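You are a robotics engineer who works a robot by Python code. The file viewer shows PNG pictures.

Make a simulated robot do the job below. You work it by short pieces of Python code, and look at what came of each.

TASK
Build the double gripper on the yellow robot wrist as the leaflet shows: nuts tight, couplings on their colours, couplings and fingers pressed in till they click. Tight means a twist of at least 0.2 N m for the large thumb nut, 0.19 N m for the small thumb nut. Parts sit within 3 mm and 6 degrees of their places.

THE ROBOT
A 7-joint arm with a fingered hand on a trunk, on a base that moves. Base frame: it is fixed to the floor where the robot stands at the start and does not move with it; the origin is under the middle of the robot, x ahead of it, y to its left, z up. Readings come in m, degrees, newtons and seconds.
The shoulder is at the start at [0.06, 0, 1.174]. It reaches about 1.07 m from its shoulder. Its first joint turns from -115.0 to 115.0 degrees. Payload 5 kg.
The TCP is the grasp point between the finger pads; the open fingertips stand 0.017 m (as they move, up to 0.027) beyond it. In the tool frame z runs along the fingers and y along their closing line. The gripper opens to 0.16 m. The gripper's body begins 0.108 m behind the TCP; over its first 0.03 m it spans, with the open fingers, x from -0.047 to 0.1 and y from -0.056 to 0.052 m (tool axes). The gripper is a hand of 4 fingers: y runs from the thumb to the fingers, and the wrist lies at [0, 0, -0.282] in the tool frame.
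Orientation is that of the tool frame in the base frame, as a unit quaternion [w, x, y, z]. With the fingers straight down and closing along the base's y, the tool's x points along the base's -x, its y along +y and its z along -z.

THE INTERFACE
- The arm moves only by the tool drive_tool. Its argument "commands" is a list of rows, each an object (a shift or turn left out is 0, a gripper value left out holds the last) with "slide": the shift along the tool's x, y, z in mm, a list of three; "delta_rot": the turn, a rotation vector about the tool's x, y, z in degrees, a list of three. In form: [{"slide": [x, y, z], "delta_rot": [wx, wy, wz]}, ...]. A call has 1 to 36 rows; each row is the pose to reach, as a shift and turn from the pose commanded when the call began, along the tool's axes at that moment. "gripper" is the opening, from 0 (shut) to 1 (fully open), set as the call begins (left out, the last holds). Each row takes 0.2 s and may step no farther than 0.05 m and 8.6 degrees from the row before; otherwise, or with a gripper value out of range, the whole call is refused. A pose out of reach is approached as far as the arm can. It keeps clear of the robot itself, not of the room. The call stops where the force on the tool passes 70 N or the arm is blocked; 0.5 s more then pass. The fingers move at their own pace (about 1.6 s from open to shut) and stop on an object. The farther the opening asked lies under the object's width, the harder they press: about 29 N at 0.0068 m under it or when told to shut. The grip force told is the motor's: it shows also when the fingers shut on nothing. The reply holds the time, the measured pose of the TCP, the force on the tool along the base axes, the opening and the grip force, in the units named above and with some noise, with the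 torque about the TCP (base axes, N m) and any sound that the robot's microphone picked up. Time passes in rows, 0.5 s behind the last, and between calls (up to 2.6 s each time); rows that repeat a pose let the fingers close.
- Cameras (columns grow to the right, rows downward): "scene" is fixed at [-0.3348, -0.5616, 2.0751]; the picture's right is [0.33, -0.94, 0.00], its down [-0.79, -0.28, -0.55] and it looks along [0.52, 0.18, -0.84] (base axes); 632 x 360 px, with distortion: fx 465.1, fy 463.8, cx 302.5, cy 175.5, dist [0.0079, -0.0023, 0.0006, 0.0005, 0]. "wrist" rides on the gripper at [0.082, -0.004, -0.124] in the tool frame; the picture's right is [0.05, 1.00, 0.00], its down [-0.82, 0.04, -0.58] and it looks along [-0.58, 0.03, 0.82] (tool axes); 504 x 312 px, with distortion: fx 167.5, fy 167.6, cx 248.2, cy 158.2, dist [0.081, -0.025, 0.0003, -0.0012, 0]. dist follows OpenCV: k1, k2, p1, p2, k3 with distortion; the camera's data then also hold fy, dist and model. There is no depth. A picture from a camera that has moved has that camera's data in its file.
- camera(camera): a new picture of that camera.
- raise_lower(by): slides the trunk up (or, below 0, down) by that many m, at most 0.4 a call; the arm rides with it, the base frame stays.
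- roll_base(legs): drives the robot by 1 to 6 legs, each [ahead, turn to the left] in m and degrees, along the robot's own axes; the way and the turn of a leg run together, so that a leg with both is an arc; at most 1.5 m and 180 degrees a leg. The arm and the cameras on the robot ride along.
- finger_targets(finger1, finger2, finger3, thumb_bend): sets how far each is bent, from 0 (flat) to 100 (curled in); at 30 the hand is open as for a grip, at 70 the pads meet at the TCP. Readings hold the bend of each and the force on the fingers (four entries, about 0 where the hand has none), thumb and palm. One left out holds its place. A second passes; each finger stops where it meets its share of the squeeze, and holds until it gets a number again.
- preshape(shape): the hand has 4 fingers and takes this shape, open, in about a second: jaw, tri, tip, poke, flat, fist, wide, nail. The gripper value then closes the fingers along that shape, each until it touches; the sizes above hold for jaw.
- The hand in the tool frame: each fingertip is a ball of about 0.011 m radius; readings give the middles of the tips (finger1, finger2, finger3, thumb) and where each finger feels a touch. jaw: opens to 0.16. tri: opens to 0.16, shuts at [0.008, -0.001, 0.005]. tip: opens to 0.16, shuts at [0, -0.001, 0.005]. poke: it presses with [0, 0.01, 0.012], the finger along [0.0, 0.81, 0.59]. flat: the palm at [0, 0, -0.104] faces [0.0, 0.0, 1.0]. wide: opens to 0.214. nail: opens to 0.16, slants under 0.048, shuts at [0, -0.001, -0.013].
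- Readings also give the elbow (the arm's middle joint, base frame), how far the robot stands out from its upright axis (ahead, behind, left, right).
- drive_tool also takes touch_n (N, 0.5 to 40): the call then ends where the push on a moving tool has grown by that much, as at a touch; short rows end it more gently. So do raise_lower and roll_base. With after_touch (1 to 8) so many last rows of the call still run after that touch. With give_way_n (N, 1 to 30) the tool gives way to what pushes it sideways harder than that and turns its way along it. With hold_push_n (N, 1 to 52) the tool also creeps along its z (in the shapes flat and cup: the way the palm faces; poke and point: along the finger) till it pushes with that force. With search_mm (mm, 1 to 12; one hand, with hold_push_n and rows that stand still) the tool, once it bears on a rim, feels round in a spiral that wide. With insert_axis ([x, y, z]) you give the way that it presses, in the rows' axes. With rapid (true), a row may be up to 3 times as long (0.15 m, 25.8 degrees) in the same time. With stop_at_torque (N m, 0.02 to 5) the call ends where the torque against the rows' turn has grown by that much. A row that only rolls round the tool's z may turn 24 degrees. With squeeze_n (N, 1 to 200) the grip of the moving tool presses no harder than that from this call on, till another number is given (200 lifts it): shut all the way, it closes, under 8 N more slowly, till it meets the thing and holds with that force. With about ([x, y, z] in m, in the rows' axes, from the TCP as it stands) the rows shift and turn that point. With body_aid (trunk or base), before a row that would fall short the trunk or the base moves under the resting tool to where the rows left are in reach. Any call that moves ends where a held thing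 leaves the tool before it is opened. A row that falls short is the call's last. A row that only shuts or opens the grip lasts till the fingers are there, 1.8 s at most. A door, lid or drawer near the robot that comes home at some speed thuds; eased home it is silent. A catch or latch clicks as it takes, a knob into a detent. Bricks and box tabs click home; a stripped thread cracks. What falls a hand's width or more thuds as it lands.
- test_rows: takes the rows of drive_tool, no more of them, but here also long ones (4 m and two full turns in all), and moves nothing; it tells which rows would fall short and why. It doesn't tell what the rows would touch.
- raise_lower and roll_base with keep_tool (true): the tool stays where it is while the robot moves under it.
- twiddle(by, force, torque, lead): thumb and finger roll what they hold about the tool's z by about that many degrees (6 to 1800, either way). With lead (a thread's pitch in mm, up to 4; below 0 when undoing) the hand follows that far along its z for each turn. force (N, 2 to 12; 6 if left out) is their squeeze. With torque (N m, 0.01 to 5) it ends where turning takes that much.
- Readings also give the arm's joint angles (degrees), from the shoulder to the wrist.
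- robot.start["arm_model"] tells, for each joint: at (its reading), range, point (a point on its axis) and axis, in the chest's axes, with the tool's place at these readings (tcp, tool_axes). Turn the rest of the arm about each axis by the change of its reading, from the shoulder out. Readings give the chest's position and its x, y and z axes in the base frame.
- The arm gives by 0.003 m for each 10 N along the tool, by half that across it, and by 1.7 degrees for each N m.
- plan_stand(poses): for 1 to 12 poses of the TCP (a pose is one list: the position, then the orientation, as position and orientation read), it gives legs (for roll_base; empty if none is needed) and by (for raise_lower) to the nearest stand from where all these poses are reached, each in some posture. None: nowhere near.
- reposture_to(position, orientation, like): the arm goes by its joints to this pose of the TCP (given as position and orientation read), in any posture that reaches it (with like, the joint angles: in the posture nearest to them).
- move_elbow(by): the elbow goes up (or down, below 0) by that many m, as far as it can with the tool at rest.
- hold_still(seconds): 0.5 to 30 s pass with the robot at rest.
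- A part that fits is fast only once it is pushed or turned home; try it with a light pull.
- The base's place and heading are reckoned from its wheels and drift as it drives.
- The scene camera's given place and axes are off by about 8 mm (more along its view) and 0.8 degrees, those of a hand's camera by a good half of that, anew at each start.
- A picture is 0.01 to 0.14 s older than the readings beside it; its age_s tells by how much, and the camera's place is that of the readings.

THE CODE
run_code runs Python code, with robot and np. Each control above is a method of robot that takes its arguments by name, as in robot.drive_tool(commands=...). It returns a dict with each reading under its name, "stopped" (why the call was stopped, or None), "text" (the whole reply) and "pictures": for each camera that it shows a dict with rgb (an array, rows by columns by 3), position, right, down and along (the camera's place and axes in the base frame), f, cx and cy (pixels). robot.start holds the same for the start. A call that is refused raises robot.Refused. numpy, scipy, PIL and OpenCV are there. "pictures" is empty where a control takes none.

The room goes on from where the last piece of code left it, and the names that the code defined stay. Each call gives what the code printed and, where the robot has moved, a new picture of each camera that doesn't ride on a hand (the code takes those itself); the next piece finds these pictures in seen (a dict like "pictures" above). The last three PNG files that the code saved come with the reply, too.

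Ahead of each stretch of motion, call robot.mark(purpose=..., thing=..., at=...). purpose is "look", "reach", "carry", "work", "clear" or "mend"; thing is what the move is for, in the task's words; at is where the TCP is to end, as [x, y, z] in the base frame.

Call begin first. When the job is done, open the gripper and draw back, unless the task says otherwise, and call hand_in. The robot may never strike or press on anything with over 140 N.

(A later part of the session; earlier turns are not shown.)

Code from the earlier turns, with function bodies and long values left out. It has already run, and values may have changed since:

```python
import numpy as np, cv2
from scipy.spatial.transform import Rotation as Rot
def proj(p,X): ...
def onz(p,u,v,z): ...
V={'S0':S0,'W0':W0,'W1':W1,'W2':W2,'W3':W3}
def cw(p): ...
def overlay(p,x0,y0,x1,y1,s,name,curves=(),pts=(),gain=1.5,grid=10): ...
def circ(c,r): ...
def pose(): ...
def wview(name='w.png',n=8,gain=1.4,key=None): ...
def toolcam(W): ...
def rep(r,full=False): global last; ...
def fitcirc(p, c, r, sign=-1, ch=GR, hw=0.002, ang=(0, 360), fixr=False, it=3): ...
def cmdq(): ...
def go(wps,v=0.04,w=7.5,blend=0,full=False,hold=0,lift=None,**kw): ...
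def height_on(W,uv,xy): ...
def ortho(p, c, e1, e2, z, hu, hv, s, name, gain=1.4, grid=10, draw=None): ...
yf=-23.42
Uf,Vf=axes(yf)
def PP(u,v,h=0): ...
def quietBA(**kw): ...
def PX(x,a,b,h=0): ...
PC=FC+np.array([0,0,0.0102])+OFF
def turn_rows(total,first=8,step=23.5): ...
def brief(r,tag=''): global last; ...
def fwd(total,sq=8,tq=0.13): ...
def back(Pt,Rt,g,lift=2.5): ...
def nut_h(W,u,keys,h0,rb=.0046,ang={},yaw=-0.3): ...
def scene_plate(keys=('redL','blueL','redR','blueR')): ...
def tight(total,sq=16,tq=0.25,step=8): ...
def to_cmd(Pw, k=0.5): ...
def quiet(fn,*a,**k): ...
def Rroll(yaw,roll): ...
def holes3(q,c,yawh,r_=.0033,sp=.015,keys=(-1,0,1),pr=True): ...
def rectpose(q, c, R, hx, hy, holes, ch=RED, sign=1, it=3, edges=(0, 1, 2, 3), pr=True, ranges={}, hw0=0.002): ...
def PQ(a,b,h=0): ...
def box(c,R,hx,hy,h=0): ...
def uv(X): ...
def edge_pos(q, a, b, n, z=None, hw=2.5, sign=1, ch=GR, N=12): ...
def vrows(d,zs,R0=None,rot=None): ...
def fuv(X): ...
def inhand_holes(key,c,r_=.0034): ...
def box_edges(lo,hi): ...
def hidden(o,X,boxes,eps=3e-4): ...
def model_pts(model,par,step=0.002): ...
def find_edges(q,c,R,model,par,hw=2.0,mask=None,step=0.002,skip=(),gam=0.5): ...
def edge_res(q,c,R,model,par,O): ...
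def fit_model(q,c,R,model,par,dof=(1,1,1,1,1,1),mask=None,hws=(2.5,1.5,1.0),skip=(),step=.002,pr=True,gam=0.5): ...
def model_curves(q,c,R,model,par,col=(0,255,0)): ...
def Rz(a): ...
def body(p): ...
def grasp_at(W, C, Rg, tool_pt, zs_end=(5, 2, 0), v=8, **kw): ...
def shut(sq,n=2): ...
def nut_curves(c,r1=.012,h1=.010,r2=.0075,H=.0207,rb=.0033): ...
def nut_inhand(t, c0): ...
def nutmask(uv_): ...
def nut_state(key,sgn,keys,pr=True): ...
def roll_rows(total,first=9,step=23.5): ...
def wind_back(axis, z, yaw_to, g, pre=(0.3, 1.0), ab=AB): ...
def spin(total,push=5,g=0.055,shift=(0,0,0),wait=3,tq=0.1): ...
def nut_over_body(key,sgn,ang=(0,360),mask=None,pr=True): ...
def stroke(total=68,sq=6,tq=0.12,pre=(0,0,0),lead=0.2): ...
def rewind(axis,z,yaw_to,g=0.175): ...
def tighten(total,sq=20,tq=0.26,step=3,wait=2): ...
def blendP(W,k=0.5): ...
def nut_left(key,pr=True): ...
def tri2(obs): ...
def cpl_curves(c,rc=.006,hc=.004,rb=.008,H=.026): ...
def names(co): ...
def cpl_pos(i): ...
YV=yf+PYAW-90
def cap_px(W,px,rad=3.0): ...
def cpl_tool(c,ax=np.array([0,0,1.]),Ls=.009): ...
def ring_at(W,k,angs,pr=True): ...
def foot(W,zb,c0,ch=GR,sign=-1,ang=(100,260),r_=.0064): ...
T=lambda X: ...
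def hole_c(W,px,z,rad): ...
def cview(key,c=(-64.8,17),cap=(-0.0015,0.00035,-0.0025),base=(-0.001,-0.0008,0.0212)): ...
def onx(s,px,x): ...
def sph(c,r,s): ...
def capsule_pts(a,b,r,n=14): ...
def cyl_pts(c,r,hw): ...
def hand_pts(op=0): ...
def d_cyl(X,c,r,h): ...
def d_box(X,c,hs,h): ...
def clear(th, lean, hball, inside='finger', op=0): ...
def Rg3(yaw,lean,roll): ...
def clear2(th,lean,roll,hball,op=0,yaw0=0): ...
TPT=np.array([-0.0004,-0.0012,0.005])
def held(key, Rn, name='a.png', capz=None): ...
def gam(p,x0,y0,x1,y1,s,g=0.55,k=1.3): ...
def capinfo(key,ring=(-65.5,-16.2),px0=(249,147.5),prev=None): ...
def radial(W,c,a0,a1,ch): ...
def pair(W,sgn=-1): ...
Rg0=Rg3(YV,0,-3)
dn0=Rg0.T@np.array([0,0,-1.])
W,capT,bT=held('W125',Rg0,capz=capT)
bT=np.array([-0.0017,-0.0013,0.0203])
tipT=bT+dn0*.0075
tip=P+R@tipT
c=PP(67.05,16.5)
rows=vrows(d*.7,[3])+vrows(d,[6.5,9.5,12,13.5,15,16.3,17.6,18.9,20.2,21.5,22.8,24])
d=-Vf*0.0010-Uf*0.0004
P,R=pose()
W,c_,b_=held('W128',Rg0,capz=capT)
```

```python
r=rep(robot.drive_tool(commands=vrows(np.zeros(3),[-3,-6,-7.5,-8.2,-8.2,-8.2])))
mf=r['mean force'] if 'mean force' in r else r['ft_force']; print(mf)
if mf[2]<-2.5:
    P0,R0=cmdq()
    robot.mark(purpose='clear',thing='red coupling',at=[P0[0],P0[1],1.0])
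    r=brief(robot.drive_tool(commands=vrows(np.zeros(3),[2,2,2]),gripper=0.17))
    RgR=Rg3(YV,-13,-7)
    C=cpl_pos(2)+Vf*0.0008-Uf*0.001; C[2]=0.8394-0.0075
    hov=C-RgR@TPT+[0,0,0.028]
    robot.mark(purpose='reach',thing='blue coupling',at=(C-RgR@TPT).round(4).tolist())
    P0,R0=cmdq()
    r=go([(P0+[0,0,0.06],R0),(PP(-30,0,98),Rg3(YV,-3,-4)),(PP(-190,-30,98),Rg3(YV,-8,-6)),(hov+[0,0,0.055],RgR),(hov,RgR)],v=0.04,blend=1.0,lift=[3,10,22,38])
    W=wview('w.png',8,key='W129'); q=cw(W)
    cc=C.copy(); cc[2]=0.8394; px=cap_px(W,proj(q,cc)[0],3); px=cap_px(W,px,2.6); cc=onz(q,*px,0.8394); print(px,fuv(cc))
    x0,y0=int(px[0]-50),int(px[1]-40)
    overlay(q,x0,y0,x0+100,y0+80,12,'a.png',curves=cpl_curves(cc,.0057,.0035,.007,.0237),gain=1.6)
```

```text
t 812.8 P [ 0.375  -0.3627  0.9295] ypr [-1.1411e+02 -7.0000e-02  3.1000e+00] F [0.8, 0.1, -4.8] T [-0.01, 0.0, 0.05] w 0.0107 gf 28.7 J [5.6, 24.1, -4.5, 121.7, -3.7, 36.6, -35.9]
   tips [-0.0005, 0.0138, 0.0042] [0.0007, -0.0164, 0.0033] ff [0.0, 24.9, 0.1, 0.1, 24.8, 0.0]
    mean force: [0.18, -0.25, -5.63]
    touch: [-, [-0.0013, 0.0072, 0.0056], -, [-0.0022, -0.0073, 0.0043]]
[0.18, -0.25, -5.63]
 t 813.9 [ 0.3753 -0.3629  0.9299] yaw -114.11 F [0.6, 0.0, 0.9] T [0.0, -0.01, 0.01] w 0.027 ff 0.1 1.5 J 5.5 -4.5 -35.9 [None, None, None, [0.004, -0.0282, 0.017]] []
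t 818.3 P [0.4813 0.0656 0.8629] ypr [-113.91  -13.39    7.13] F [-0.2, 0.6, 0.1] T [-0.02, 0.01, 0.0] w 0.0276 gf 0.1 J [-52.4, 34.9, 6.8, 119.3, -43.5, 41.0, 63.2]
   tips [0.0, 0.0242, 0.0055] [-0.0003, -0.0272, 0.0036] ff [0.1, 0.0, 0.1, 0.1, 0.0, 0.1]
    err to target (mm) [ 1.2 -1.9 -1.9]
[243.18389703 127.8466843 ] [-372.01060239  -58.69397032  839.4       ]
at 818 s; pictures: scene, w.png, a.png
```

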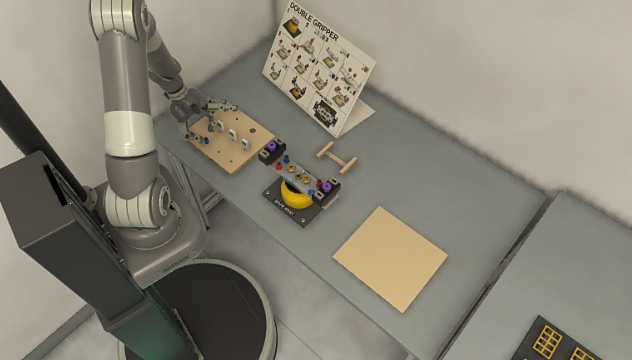

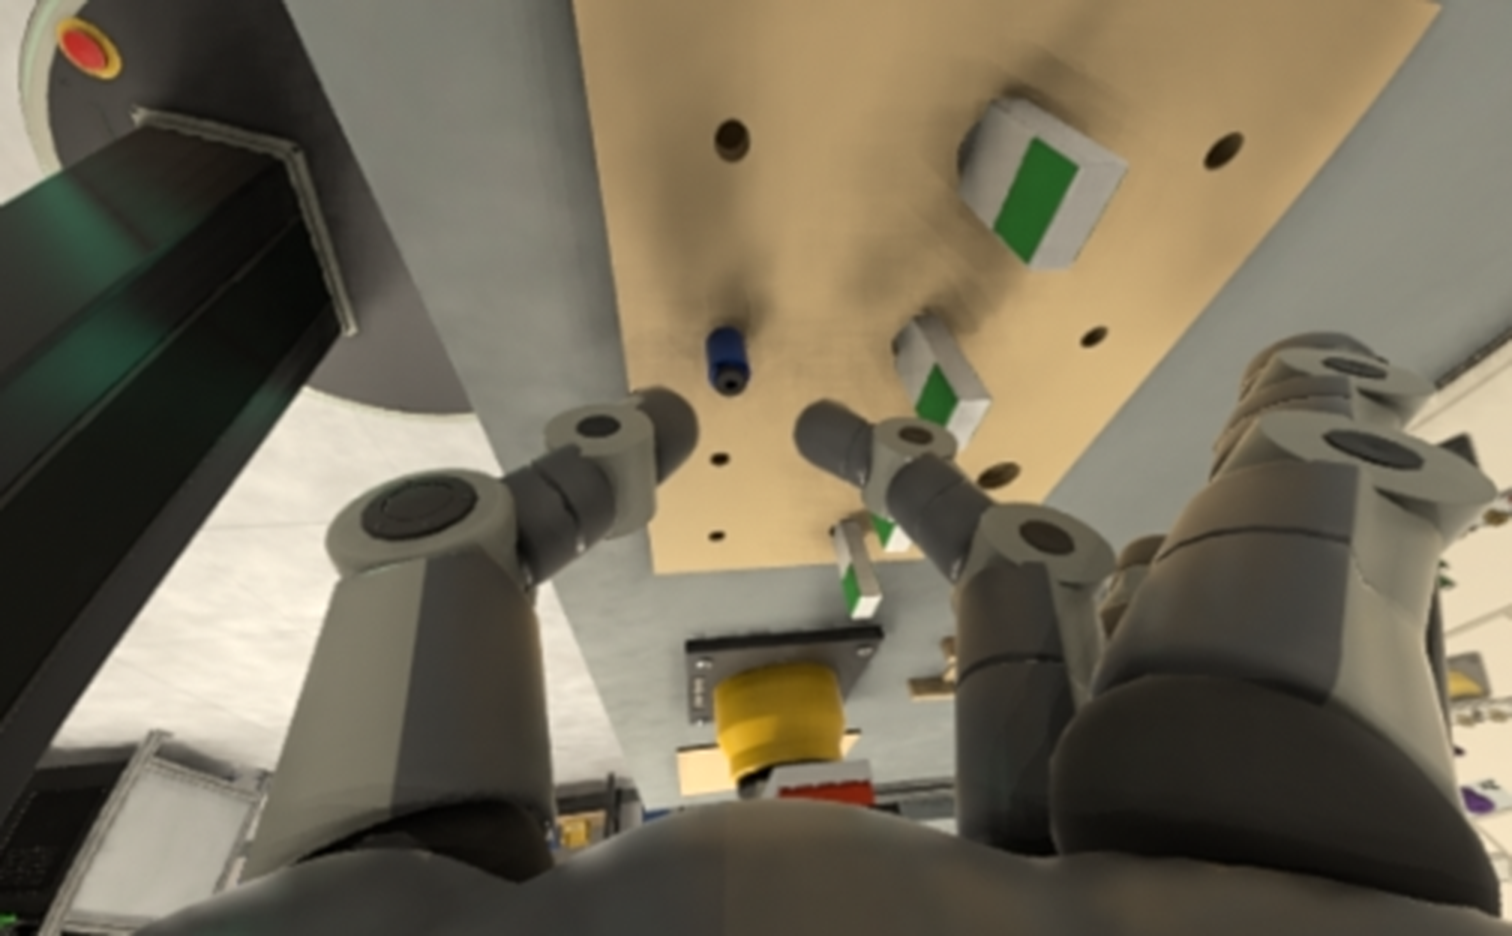

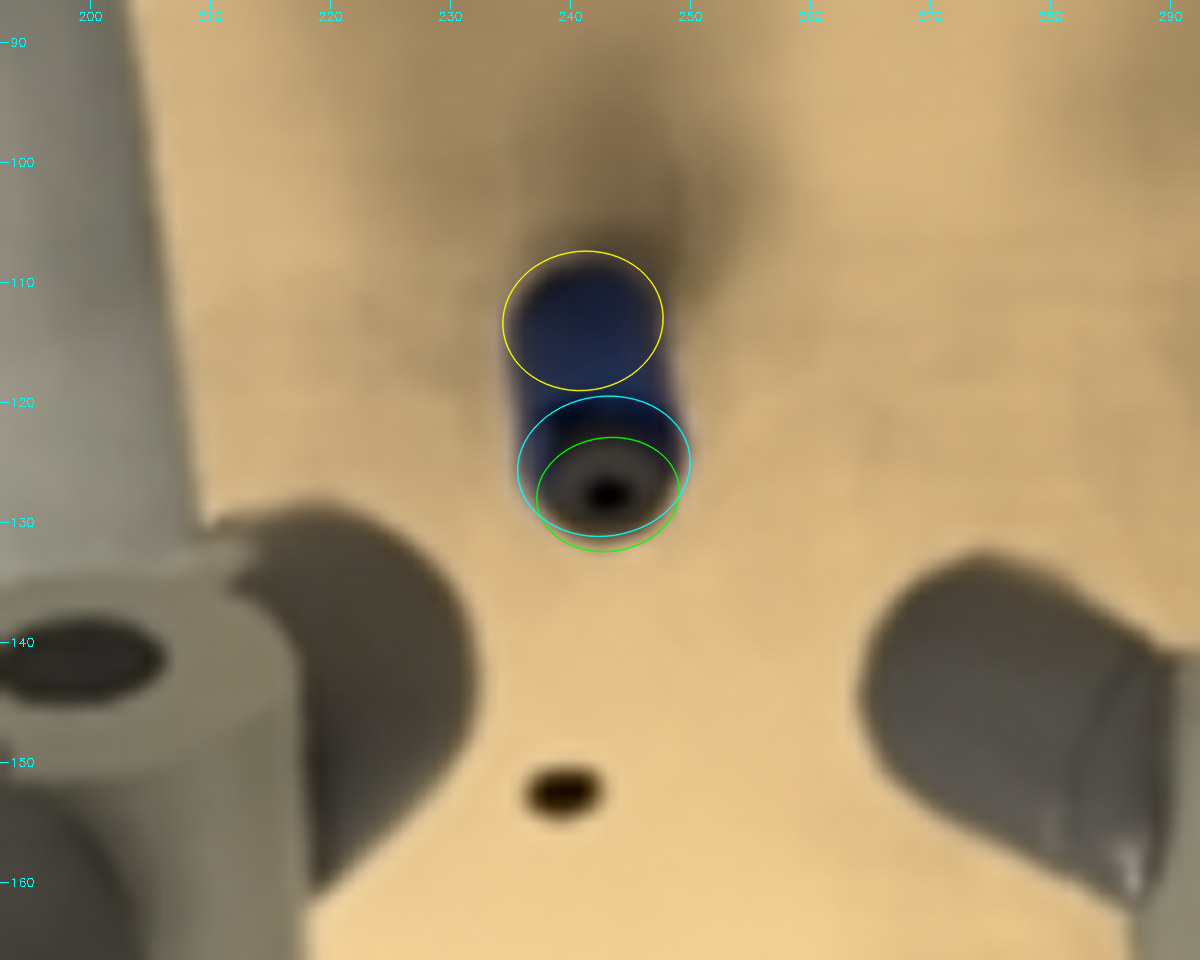

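```python
cc=onz(q,*px,0.8385); print(fuv(cc))
def pinch_cpl(W,cc,Rg,dep,k1,k2):
    r=grasp_at(blendP(W,0.4),cc-[0,0,dep],Rg,TPT,v=6,gripper=0.15,touch_n=3)
    W=wview(None,8,key=k1); q=cw(W); P,R=pose()
    px=cap_px(W,proj(q,cc)[0],2.8); c2=onz(q,*px,cc[2]); e=(R.T@(c2-P)*1e3)-(TPT*1e3+R.T@np.array([0,0,dep*1e3])); print('cap error in tool',e.round(1))
    if np.abs(e[:2]).max()<2.5 and r['stopped'] is None:
        t=[float(e[0]*.8),float(e[1]*.8),0] if np.abs(e[:2]).max()>0.7 else [0,0,0]
        r=rep(robot.drive_tool(commands=[{'slide':t}]*3,gripper=0,squeeze_n=10)); return held(k2,Rg,capz=TPT+Rg.T@np.array([0,0,dep]))
W,capT,bT=pinch_cpl(W,cc,RgR,.007,'W130','W131')
```

```text
[-371.29199073  -58.58219729  838.5       ]
shift [-1.   2.1  0. ] down 26.9 rot [ 0.2  0.1 -0. ]
t 820.7 P [0.4808 0.0693 0.8383] ypr [-113.93  -13.31    7.16] F [-0.4, -0.6, 1.7] T [0.01, 0.04, -0.01] w 0.0233 gf 0.2 J [-53.9, 38.3, 5.6, 118.7, -44.3, 37.9, 66.4]
   tips [-0.0004, 0.0224, 0.0059] [-0.0001, -0.0241, 0.0044] ff [0.1, 0.1, 0.0, 0.1, 0.7, 0.0]
    touch: [-, -, -, [0.0079, -0.028, 0.0182]]
    stopped in row 7: the force on the tool changed by as much as was asked; the commanded pose now lies on the row's line, as far along as the tool got
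cap error in tool [-1.6 -0.4  2.4]
Traceback (most recent call last):
  File "code193", line 9, in <module>
    W,capT,bT=pinch_cpl(W,cc,RgR,.007,'W130','W131')
    ^^^^^^^^^
TypeError: cannot unpack non-iterable NoneType object
at 821 s; pictures: scene
```

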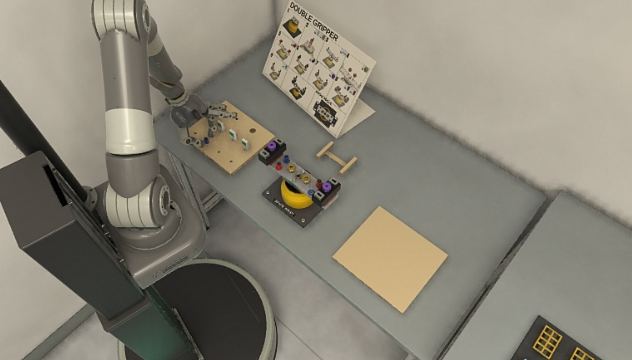

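```python
W=V['W130']; q=cw(W); P,R=pose(); px=cap_px(W,proj(q,cc)[0],2.8)
for z in (0.8375,0.8385,0.8394):
    c2=onz(q,*px,z); e=(c2-(P+R@TPT)); print(z,'du,dv,dz',np.array([e@Uf,e@Vf,e[2]]).round(4)*1e3)
ch=np.array([1.,0,-1])
b=c2.copy(); b[2]=0.8157
for hw in (.002,.001): b,_,e_=fitcirc(q,b,.0066,-1,ch,hw=hw,ang=(yf+100,yf+260),fixr=True)
e=b-(P+R@TPT); print('base',np.array([e@Uf,e@Vf]).round(4)*1e3,e_,'cap over base',height_on(W,px,b))
x0,y0=int(px[0]-45),int(px[1]-40)
overlay(q,x0,y0,x0+90,y0+65,14,'a.png',curves=[(circ(b,.0066),(255,255,0)),(circ(height_on(W,px,b),.0052),(0,255,0))],gain=1.8)
```

```text
0.8375 du,dv,dz [3.2 0.1 4.1]
0.8385 du,dv,dz [ 2.1 -0.1  5.1]
0.8394 du,dv,dz [ 1.2 -0.2  6. ]
base [ 3.  -0.3] 0.3980684144087458 cap over base [0.47847281 0.06534493 0.83769488]
at 821 s; pictures: a.png
```

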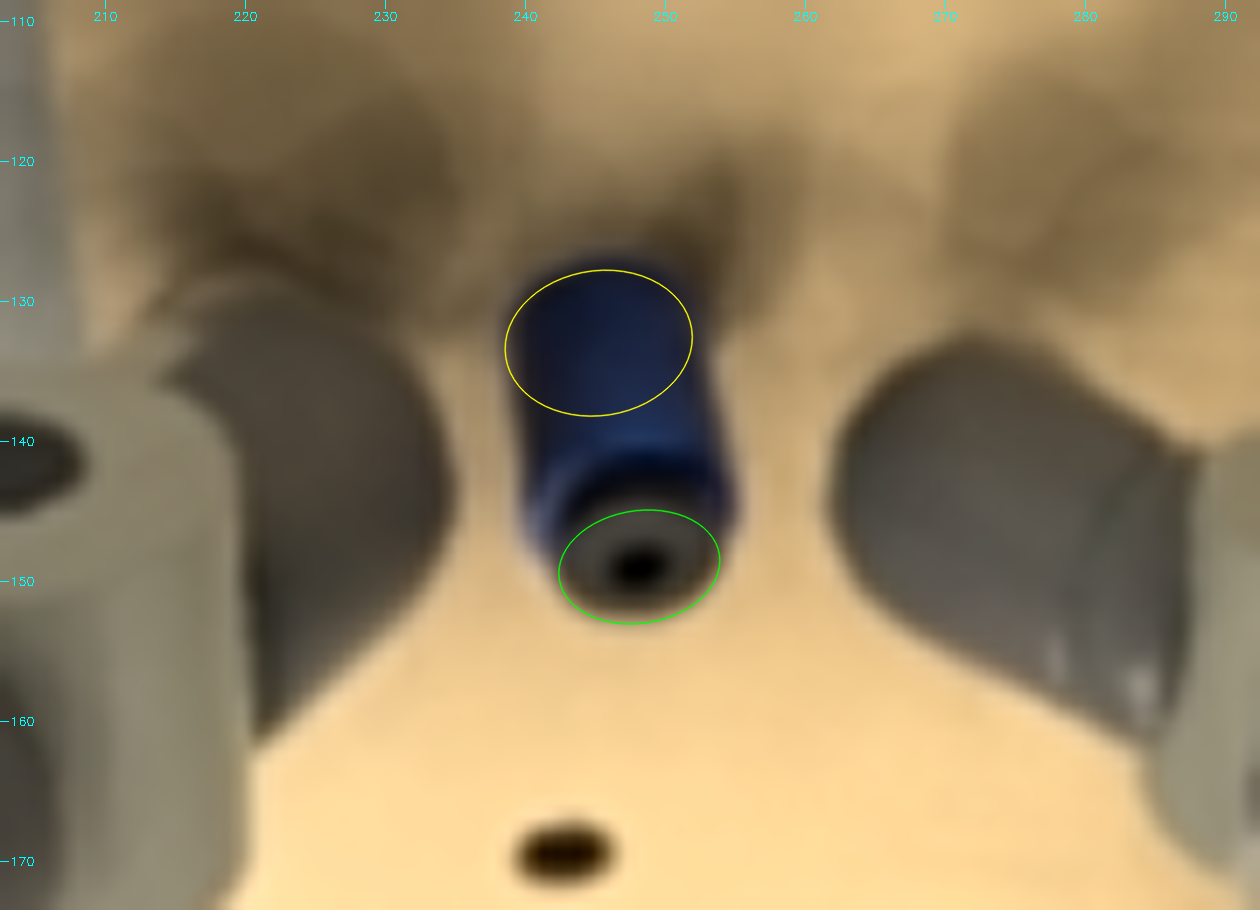

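```python
RgR=Rg3(YV,-12.5,-4.5); P0,R0=cmdq(); rot=np.degrees(Rot.from_matrix(R0.T@RgR).as_rotvec()); print(rot,P0,pose()[0])
d=Uf*0.0021-Vf*0.0002
r=rep(robot.drive_tool(commands=vrows(d*.7,[-0.2],R0,rot*.7)+vrows(d,[0.7],R0,rot),about=TPT.tolist()))
r=shut(10)
W,capT,bT=held('W131',RgR,capz=TPT+RgR.T@np.array([0,0,.0063]))
```

```text
[2.60074095 0.55444937 0.16306342] [0.47915333 0.0692881  0.83760183] [0.48075222 0.069299   0.83832754]
t 821.5 P [0.4785 0.0668 0.8368] ypr [-114.22  -12.48    4.51] F [-0.5, 0.0, 0.8] T [0.0, 0.0, -0.02] w 0.0238 gf 0.0 J [-50.3, 38.6, 7.8, 117.9, -41.7, 39.0, 62.3]
   tips [-0.0004, 0.0224, 0.0059] [0.0003, -0.0255, 0.0038] ff [0.0, 0.1, 0.0, 0.1, 0.2, 0.0]
t 823.2 P [0.4786 0.0668 0.8365] ypr [-114.3   -12.47    4.54] F [0.0, 0.5, 0.1] T [-0.07, 0.01, -0.01] w 0.0108 gf 10.0 J [-50.4, 38.7, 7.8, 117.9, -41.8, 39.0, 62.4]
   tips [0.0001, 0.0145, 0.006] [0.0006, -0.0184, 0.0047] ff [0.1, 9.2, 0.0, 0.0, 8.8, 0.0]
    mean force: [0.29, -0.02, 0.34]
    touch: [-, [0.0006, 0.0064, 0.0052], -, [-0.0002, -0.0079, 0.0036]]
cap [-2.5 -0.6 -1. ] base [ 2.8 -2.  22.1] base off (world mm) [0.45 0.04 0.  ] 0.27 px [248.42 148.96]
at 823 s; pictures: scene, w.png, a.png
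```

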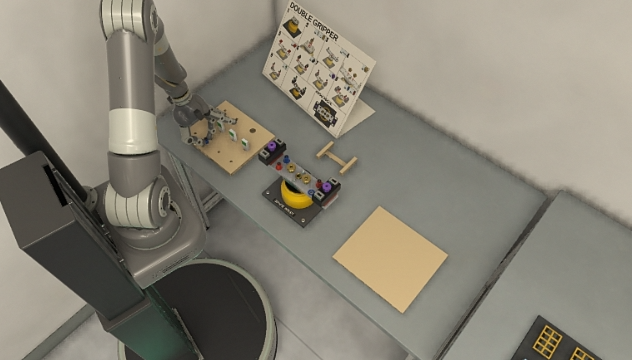

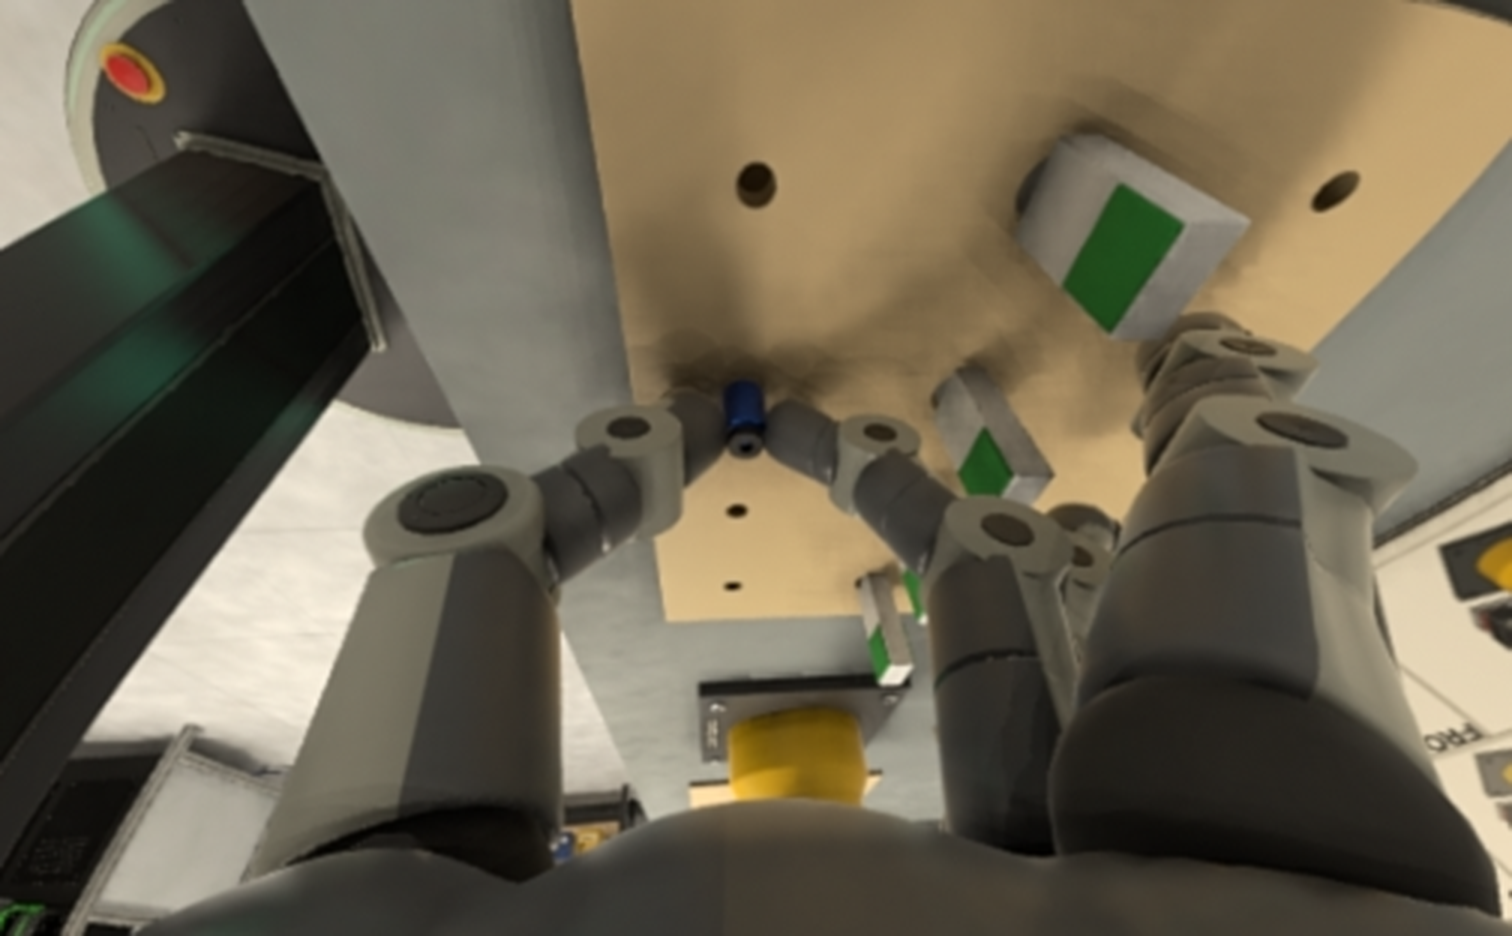

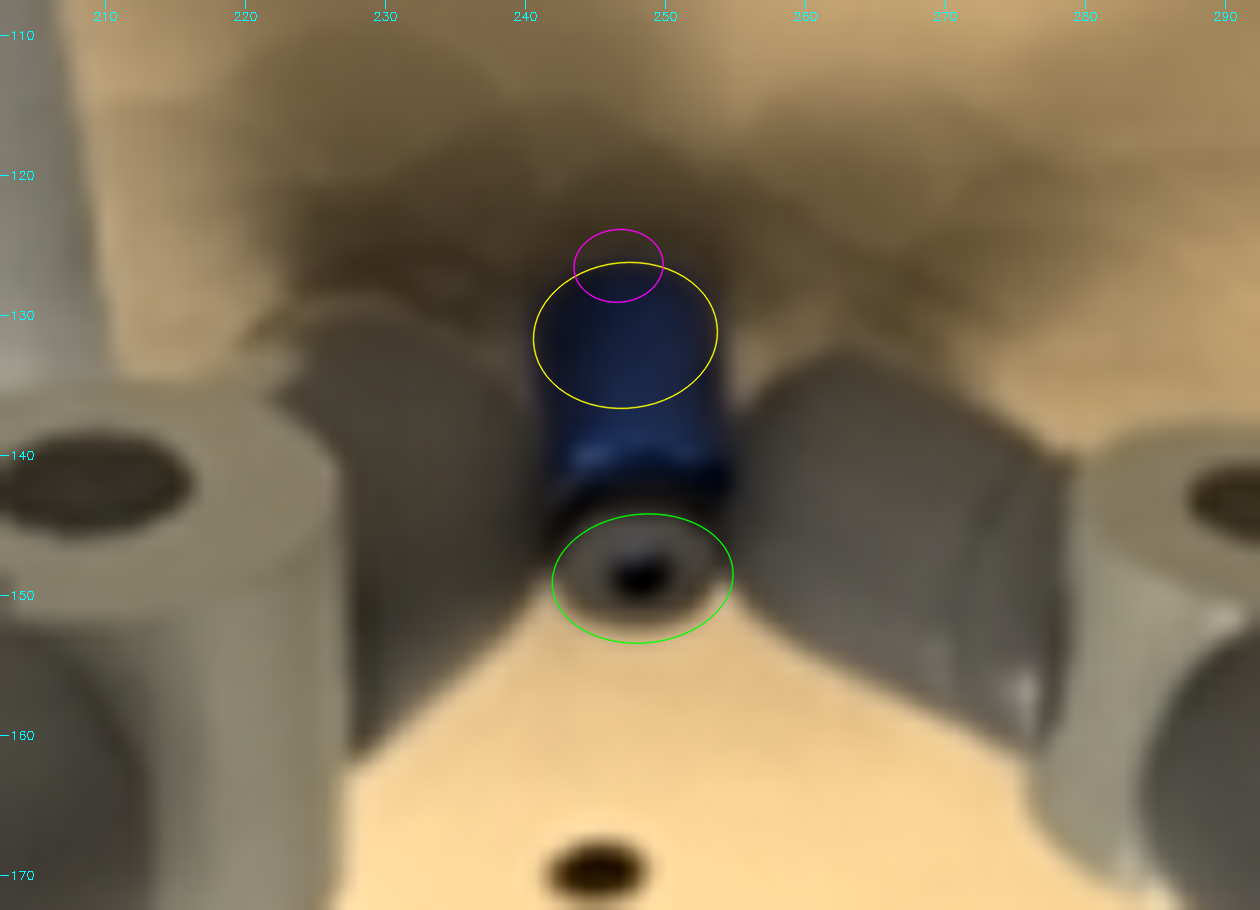

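```python
s=toolcam(W); dnR=pose()[1].T@np.array([0,0,-1.]); o=s['position']
along=lambda X,dep: o+(X-o)*((dep-o@dnR)/((X-o)@dnR))
DEPB=pose()[0][2]-0.8157; baseT=along(bT,DEPB); print(baseT*1e3,DEPB,along(capT,DEPB-.0228)*1e3)
RtR=Rg3(YV+22,-12.5,-4.5)
H=PP(66.7,-17.6); seat=H-RtR@baseT; hov=seat+[0,0,.022]
robot.mark(purpose='carry',thing='blue coupling',at=seat.round(4).tolist())
P0,R0=cmdq()
r=go([(P0+[0,0,0.085]+Uf*.01,RgR),(PP(-190,-40,112),Rg3(YV+6,-12.5,-4.5)),(PP(-50,-25,112),Rg3(YV+16,-12.5,-4.5)),(seat+[0,0,.07]-Uf*.008,RtR),(hov,RtR)],v=0.04,blend=1.0,lift=[2,6,12,22,40])
W,capT,bT=held('W132',RgR,capz=capT)
q=cw(W); c,ci=ring_at(W,'blueR',[(0,360)])
ortho(q,PP(65,0),Uf,Vf,PC[2],30,40,13,'b.png',gain=1.3,draw=[(circ(c,.0101),(0,255,0)),(circ(ci,.0054),(0,255,0))])
```

```text
[ 3.64224359 -1.99645099 20.43743555] 0.020833395533374044 [-2.116852   -0.57118823 -1.59609754]
t 827.9 P [ 0.343  -0.3498  0.9543] ypr [-92.29 -12.37   4.57] F [0.5, -0.6, 0.6] T [-0.02, -0.02, -0.03] w 0.0108 gf 9.8 J [-0.8, 14.3, -7.9, 134.0, -18.5, 23.8, -35.8]
   tips [0.0001, 0.0145, 0.006] [0.0006, -0.0184, 0.0047] ff [0.1, 8.5, 0.1, 0.0, 8.4, 0.0]
    touch: [-, [0.0013, 0.0065, 0.0052], -, [-0.0003, -0.008, 0.0039]]
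    err to target (mm) [ 0.1 -0.3  1. ]
cap [-2.4 -0.7 -1. ] base [ 2.6 -1.9 22.1] base off (world mm) [ 0.45 -0.34  0.  ] 0.15 px [248.28 148.82]
blueR outer [ 67.71 -18.64] 0.39 inner [ 67.8  -18.56] 5.03 0.39
at 828 s; pictures: scene, w.png, a.png, b.png
```

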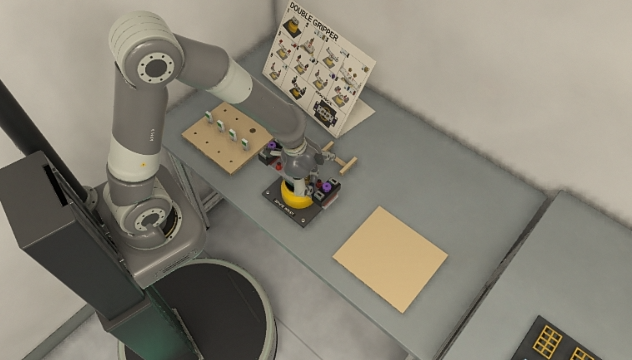

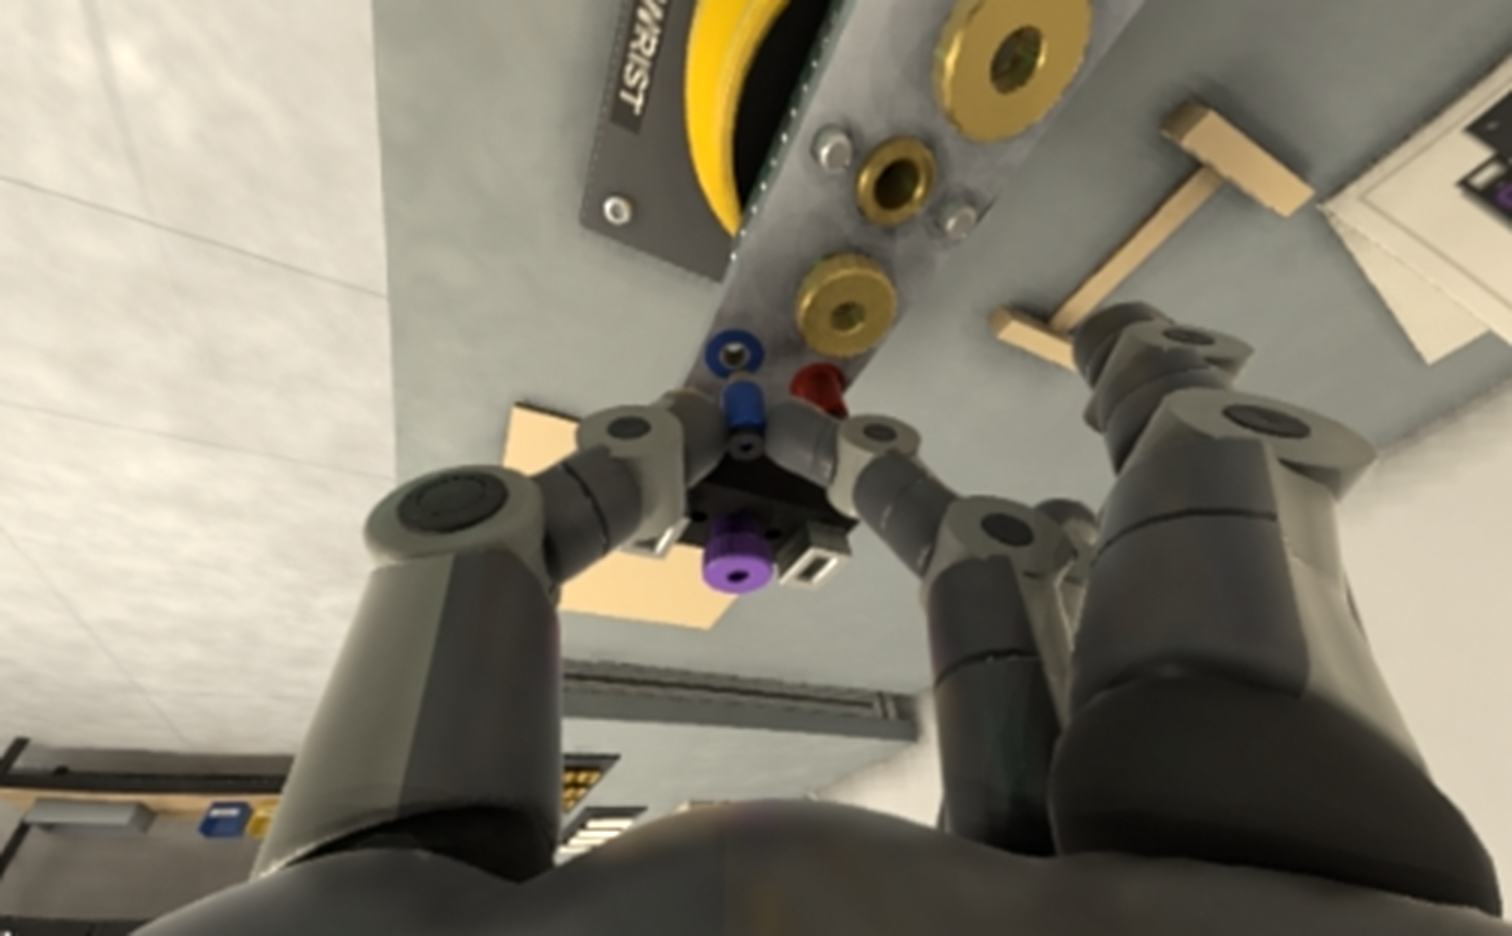

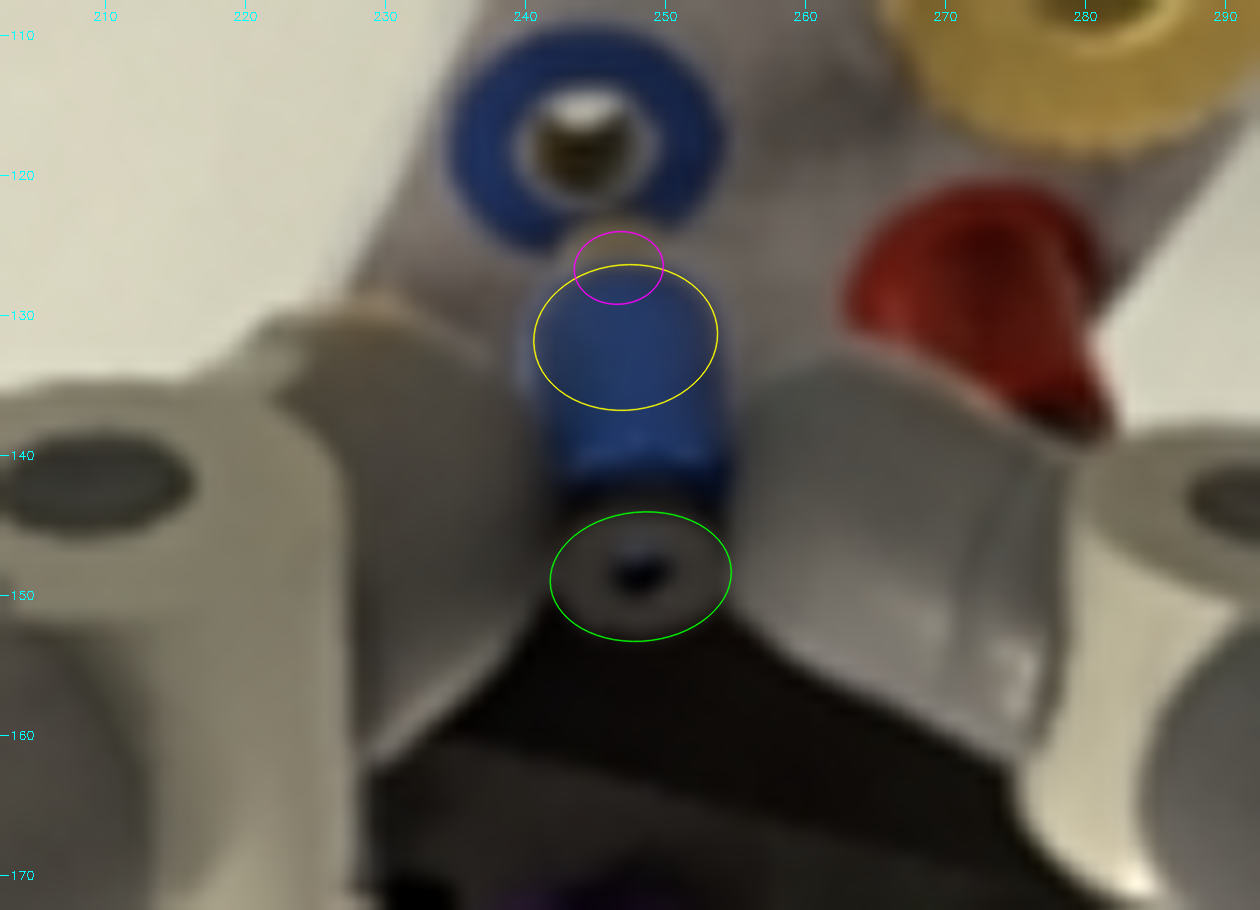

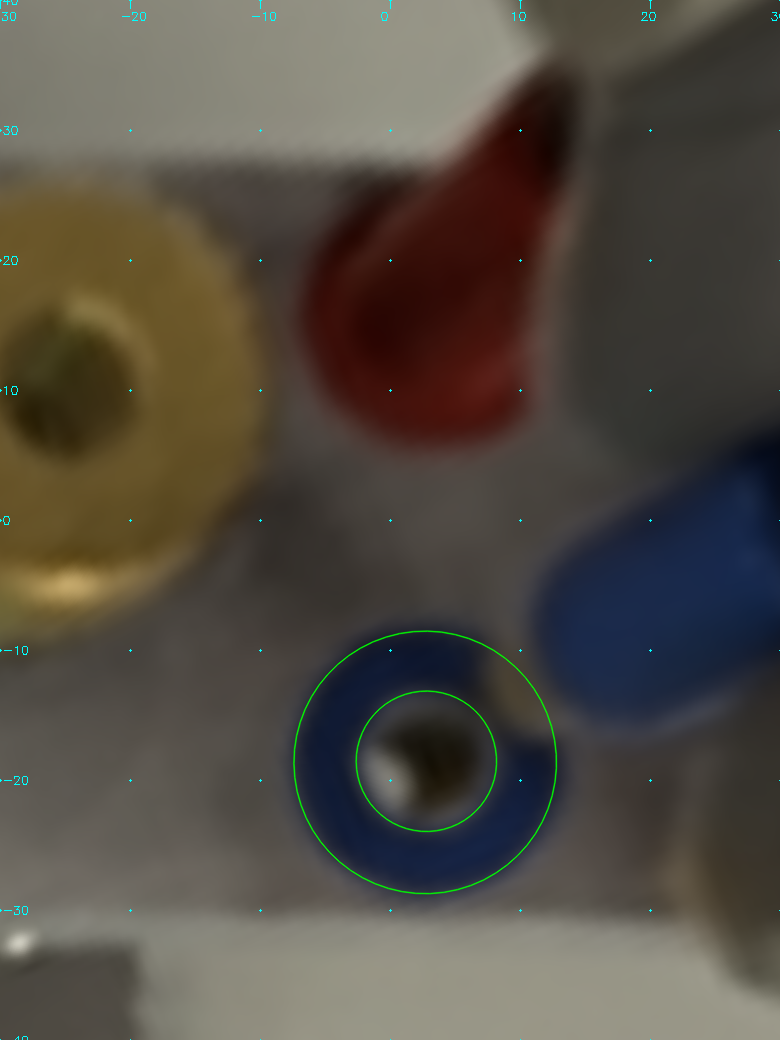

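```python
W=V['W132']; P,R=pose(); q=cw(W); hb=P[2]-DEPB
ch=np.array([1.,0,-1]); a0=np.degrees(np.arctan2(*(q['position']-P)[[1,0]]))
b=P+R@baseT; b[2]=hb
for hw in (.002,.001): b,_,e_=fitcirc(q,b,.0068,-1,ch,hw=hw,ang=(a0-85,a0+85),fixr=True)
print('base',uv(b).round(2),round(e_,2))
t=b-[0,0,.008]
for hw in (.0015,.001): t,_,e_=fitcirc(q,t,.0037,1,ch,hw=hw,ang=(a0-70,a0+70),fixr=True)
print('tip',uv(t).round(2),round(e_,2),'cap',uv(onz(q,248.28,148.6,hb+.0228)).round(2),'meas-cmd',((P-cmdq()[0])*1e3).round(1))
overlay(q,225,105,270,155,20,'a.png',curves=[(circ(b,.0068),(255,255,0)),(circ(t,.0037),(255,0,255)),(circ(c,.004),(0,255,0))],gain=2)
```

```text
base [ 68.03 -17.28  22.98] 0.3
tip [ 66.39 -17.67  14.98] 0.31 cap [ 67.44 -17.66  45.78] meas-cmd [ 0.5 -0.   1.6]
at 828 s; pictures: scene, a.png
```

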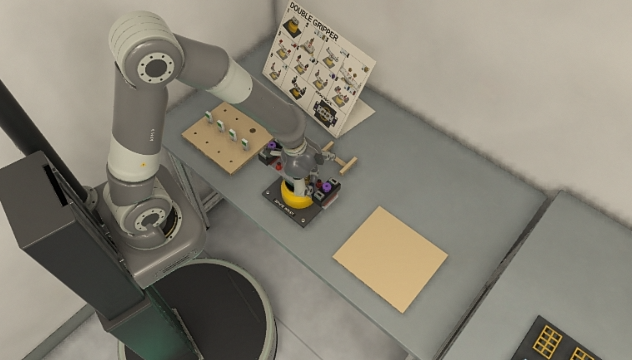

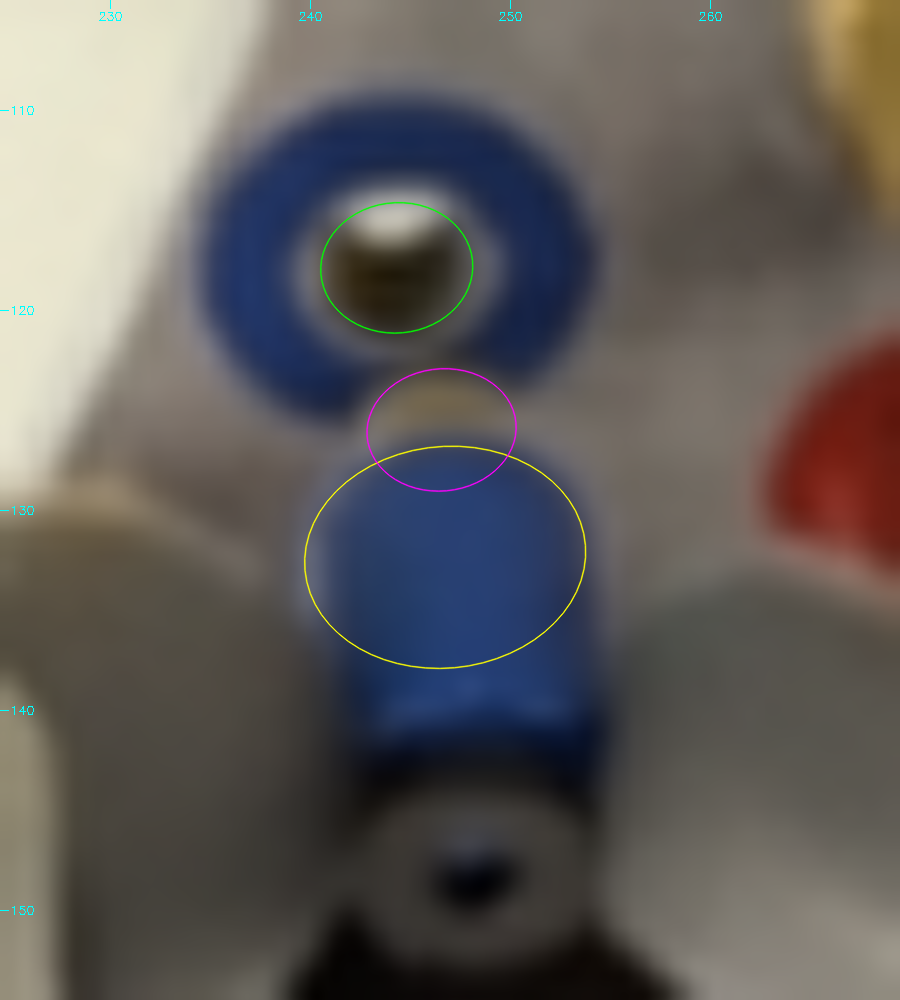

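```python
d=-Uf*0.0001-Vf*0.0012
rows=vrows(d*.7,[3])+vrows(d,[6.5,9,11,12.4,13.6,14.8,16,17.2,18.4,19.6,20.8,22])
r=rep(robot.drive_tool(commands=rows,touch_n=3))
W,c_,b_=held('W133',RgR,capz=capT); P,R=pose(); print('base',uv(P+R@baseT).round(1),cmdq()[0])
ortho(cw(W),PP(65,0),Uf,Vf,PC[2],30,40,13,'b.png',gain=2.2); print(uv(cw(W)['position']))
```

```text
t 830.5 P [ 0.3425 -0.3502  0.9375] ypr [-92.2  -12.41   4.71] F [-0.4, 0.1, 0.5] T [-0.04, 0.03, 0.01] w 0.0111 gf 9.7 J [-1.1, 16.6, -8.2, 134.6, -18.3, 20.5, -34.2]
   tips [0.0001, 0.0145, 0.006] [0.0008, -0.018, 0.0035] ff [0.0, 9.4, 0.0, 0.0, 9.6, 0.0]
    touch: [-, [0.0009, 0.0064, 0.0049], -, [0.0009, -0.0082, 0.0038]]
    stopped in row 11: the force on the tool changed by as much as was asked; the commanded pose now lies on the row's line, as far along as the tool got
cap [-2.6 -0.8 -1. ] base [ 1.7 -2.  22.3] base off (world mm) [ 0.21 -1.01  0.  ] 0.41 px [248.17 149.02]
base [ 67.4 -17.6   6.2] [ 0.34151686 -0.34885506  0.93755056]
[-22.36880079 -67.73638168 133.1153829 ]
at 830 s; pictures: scene, w.png, a.png, b.png
```

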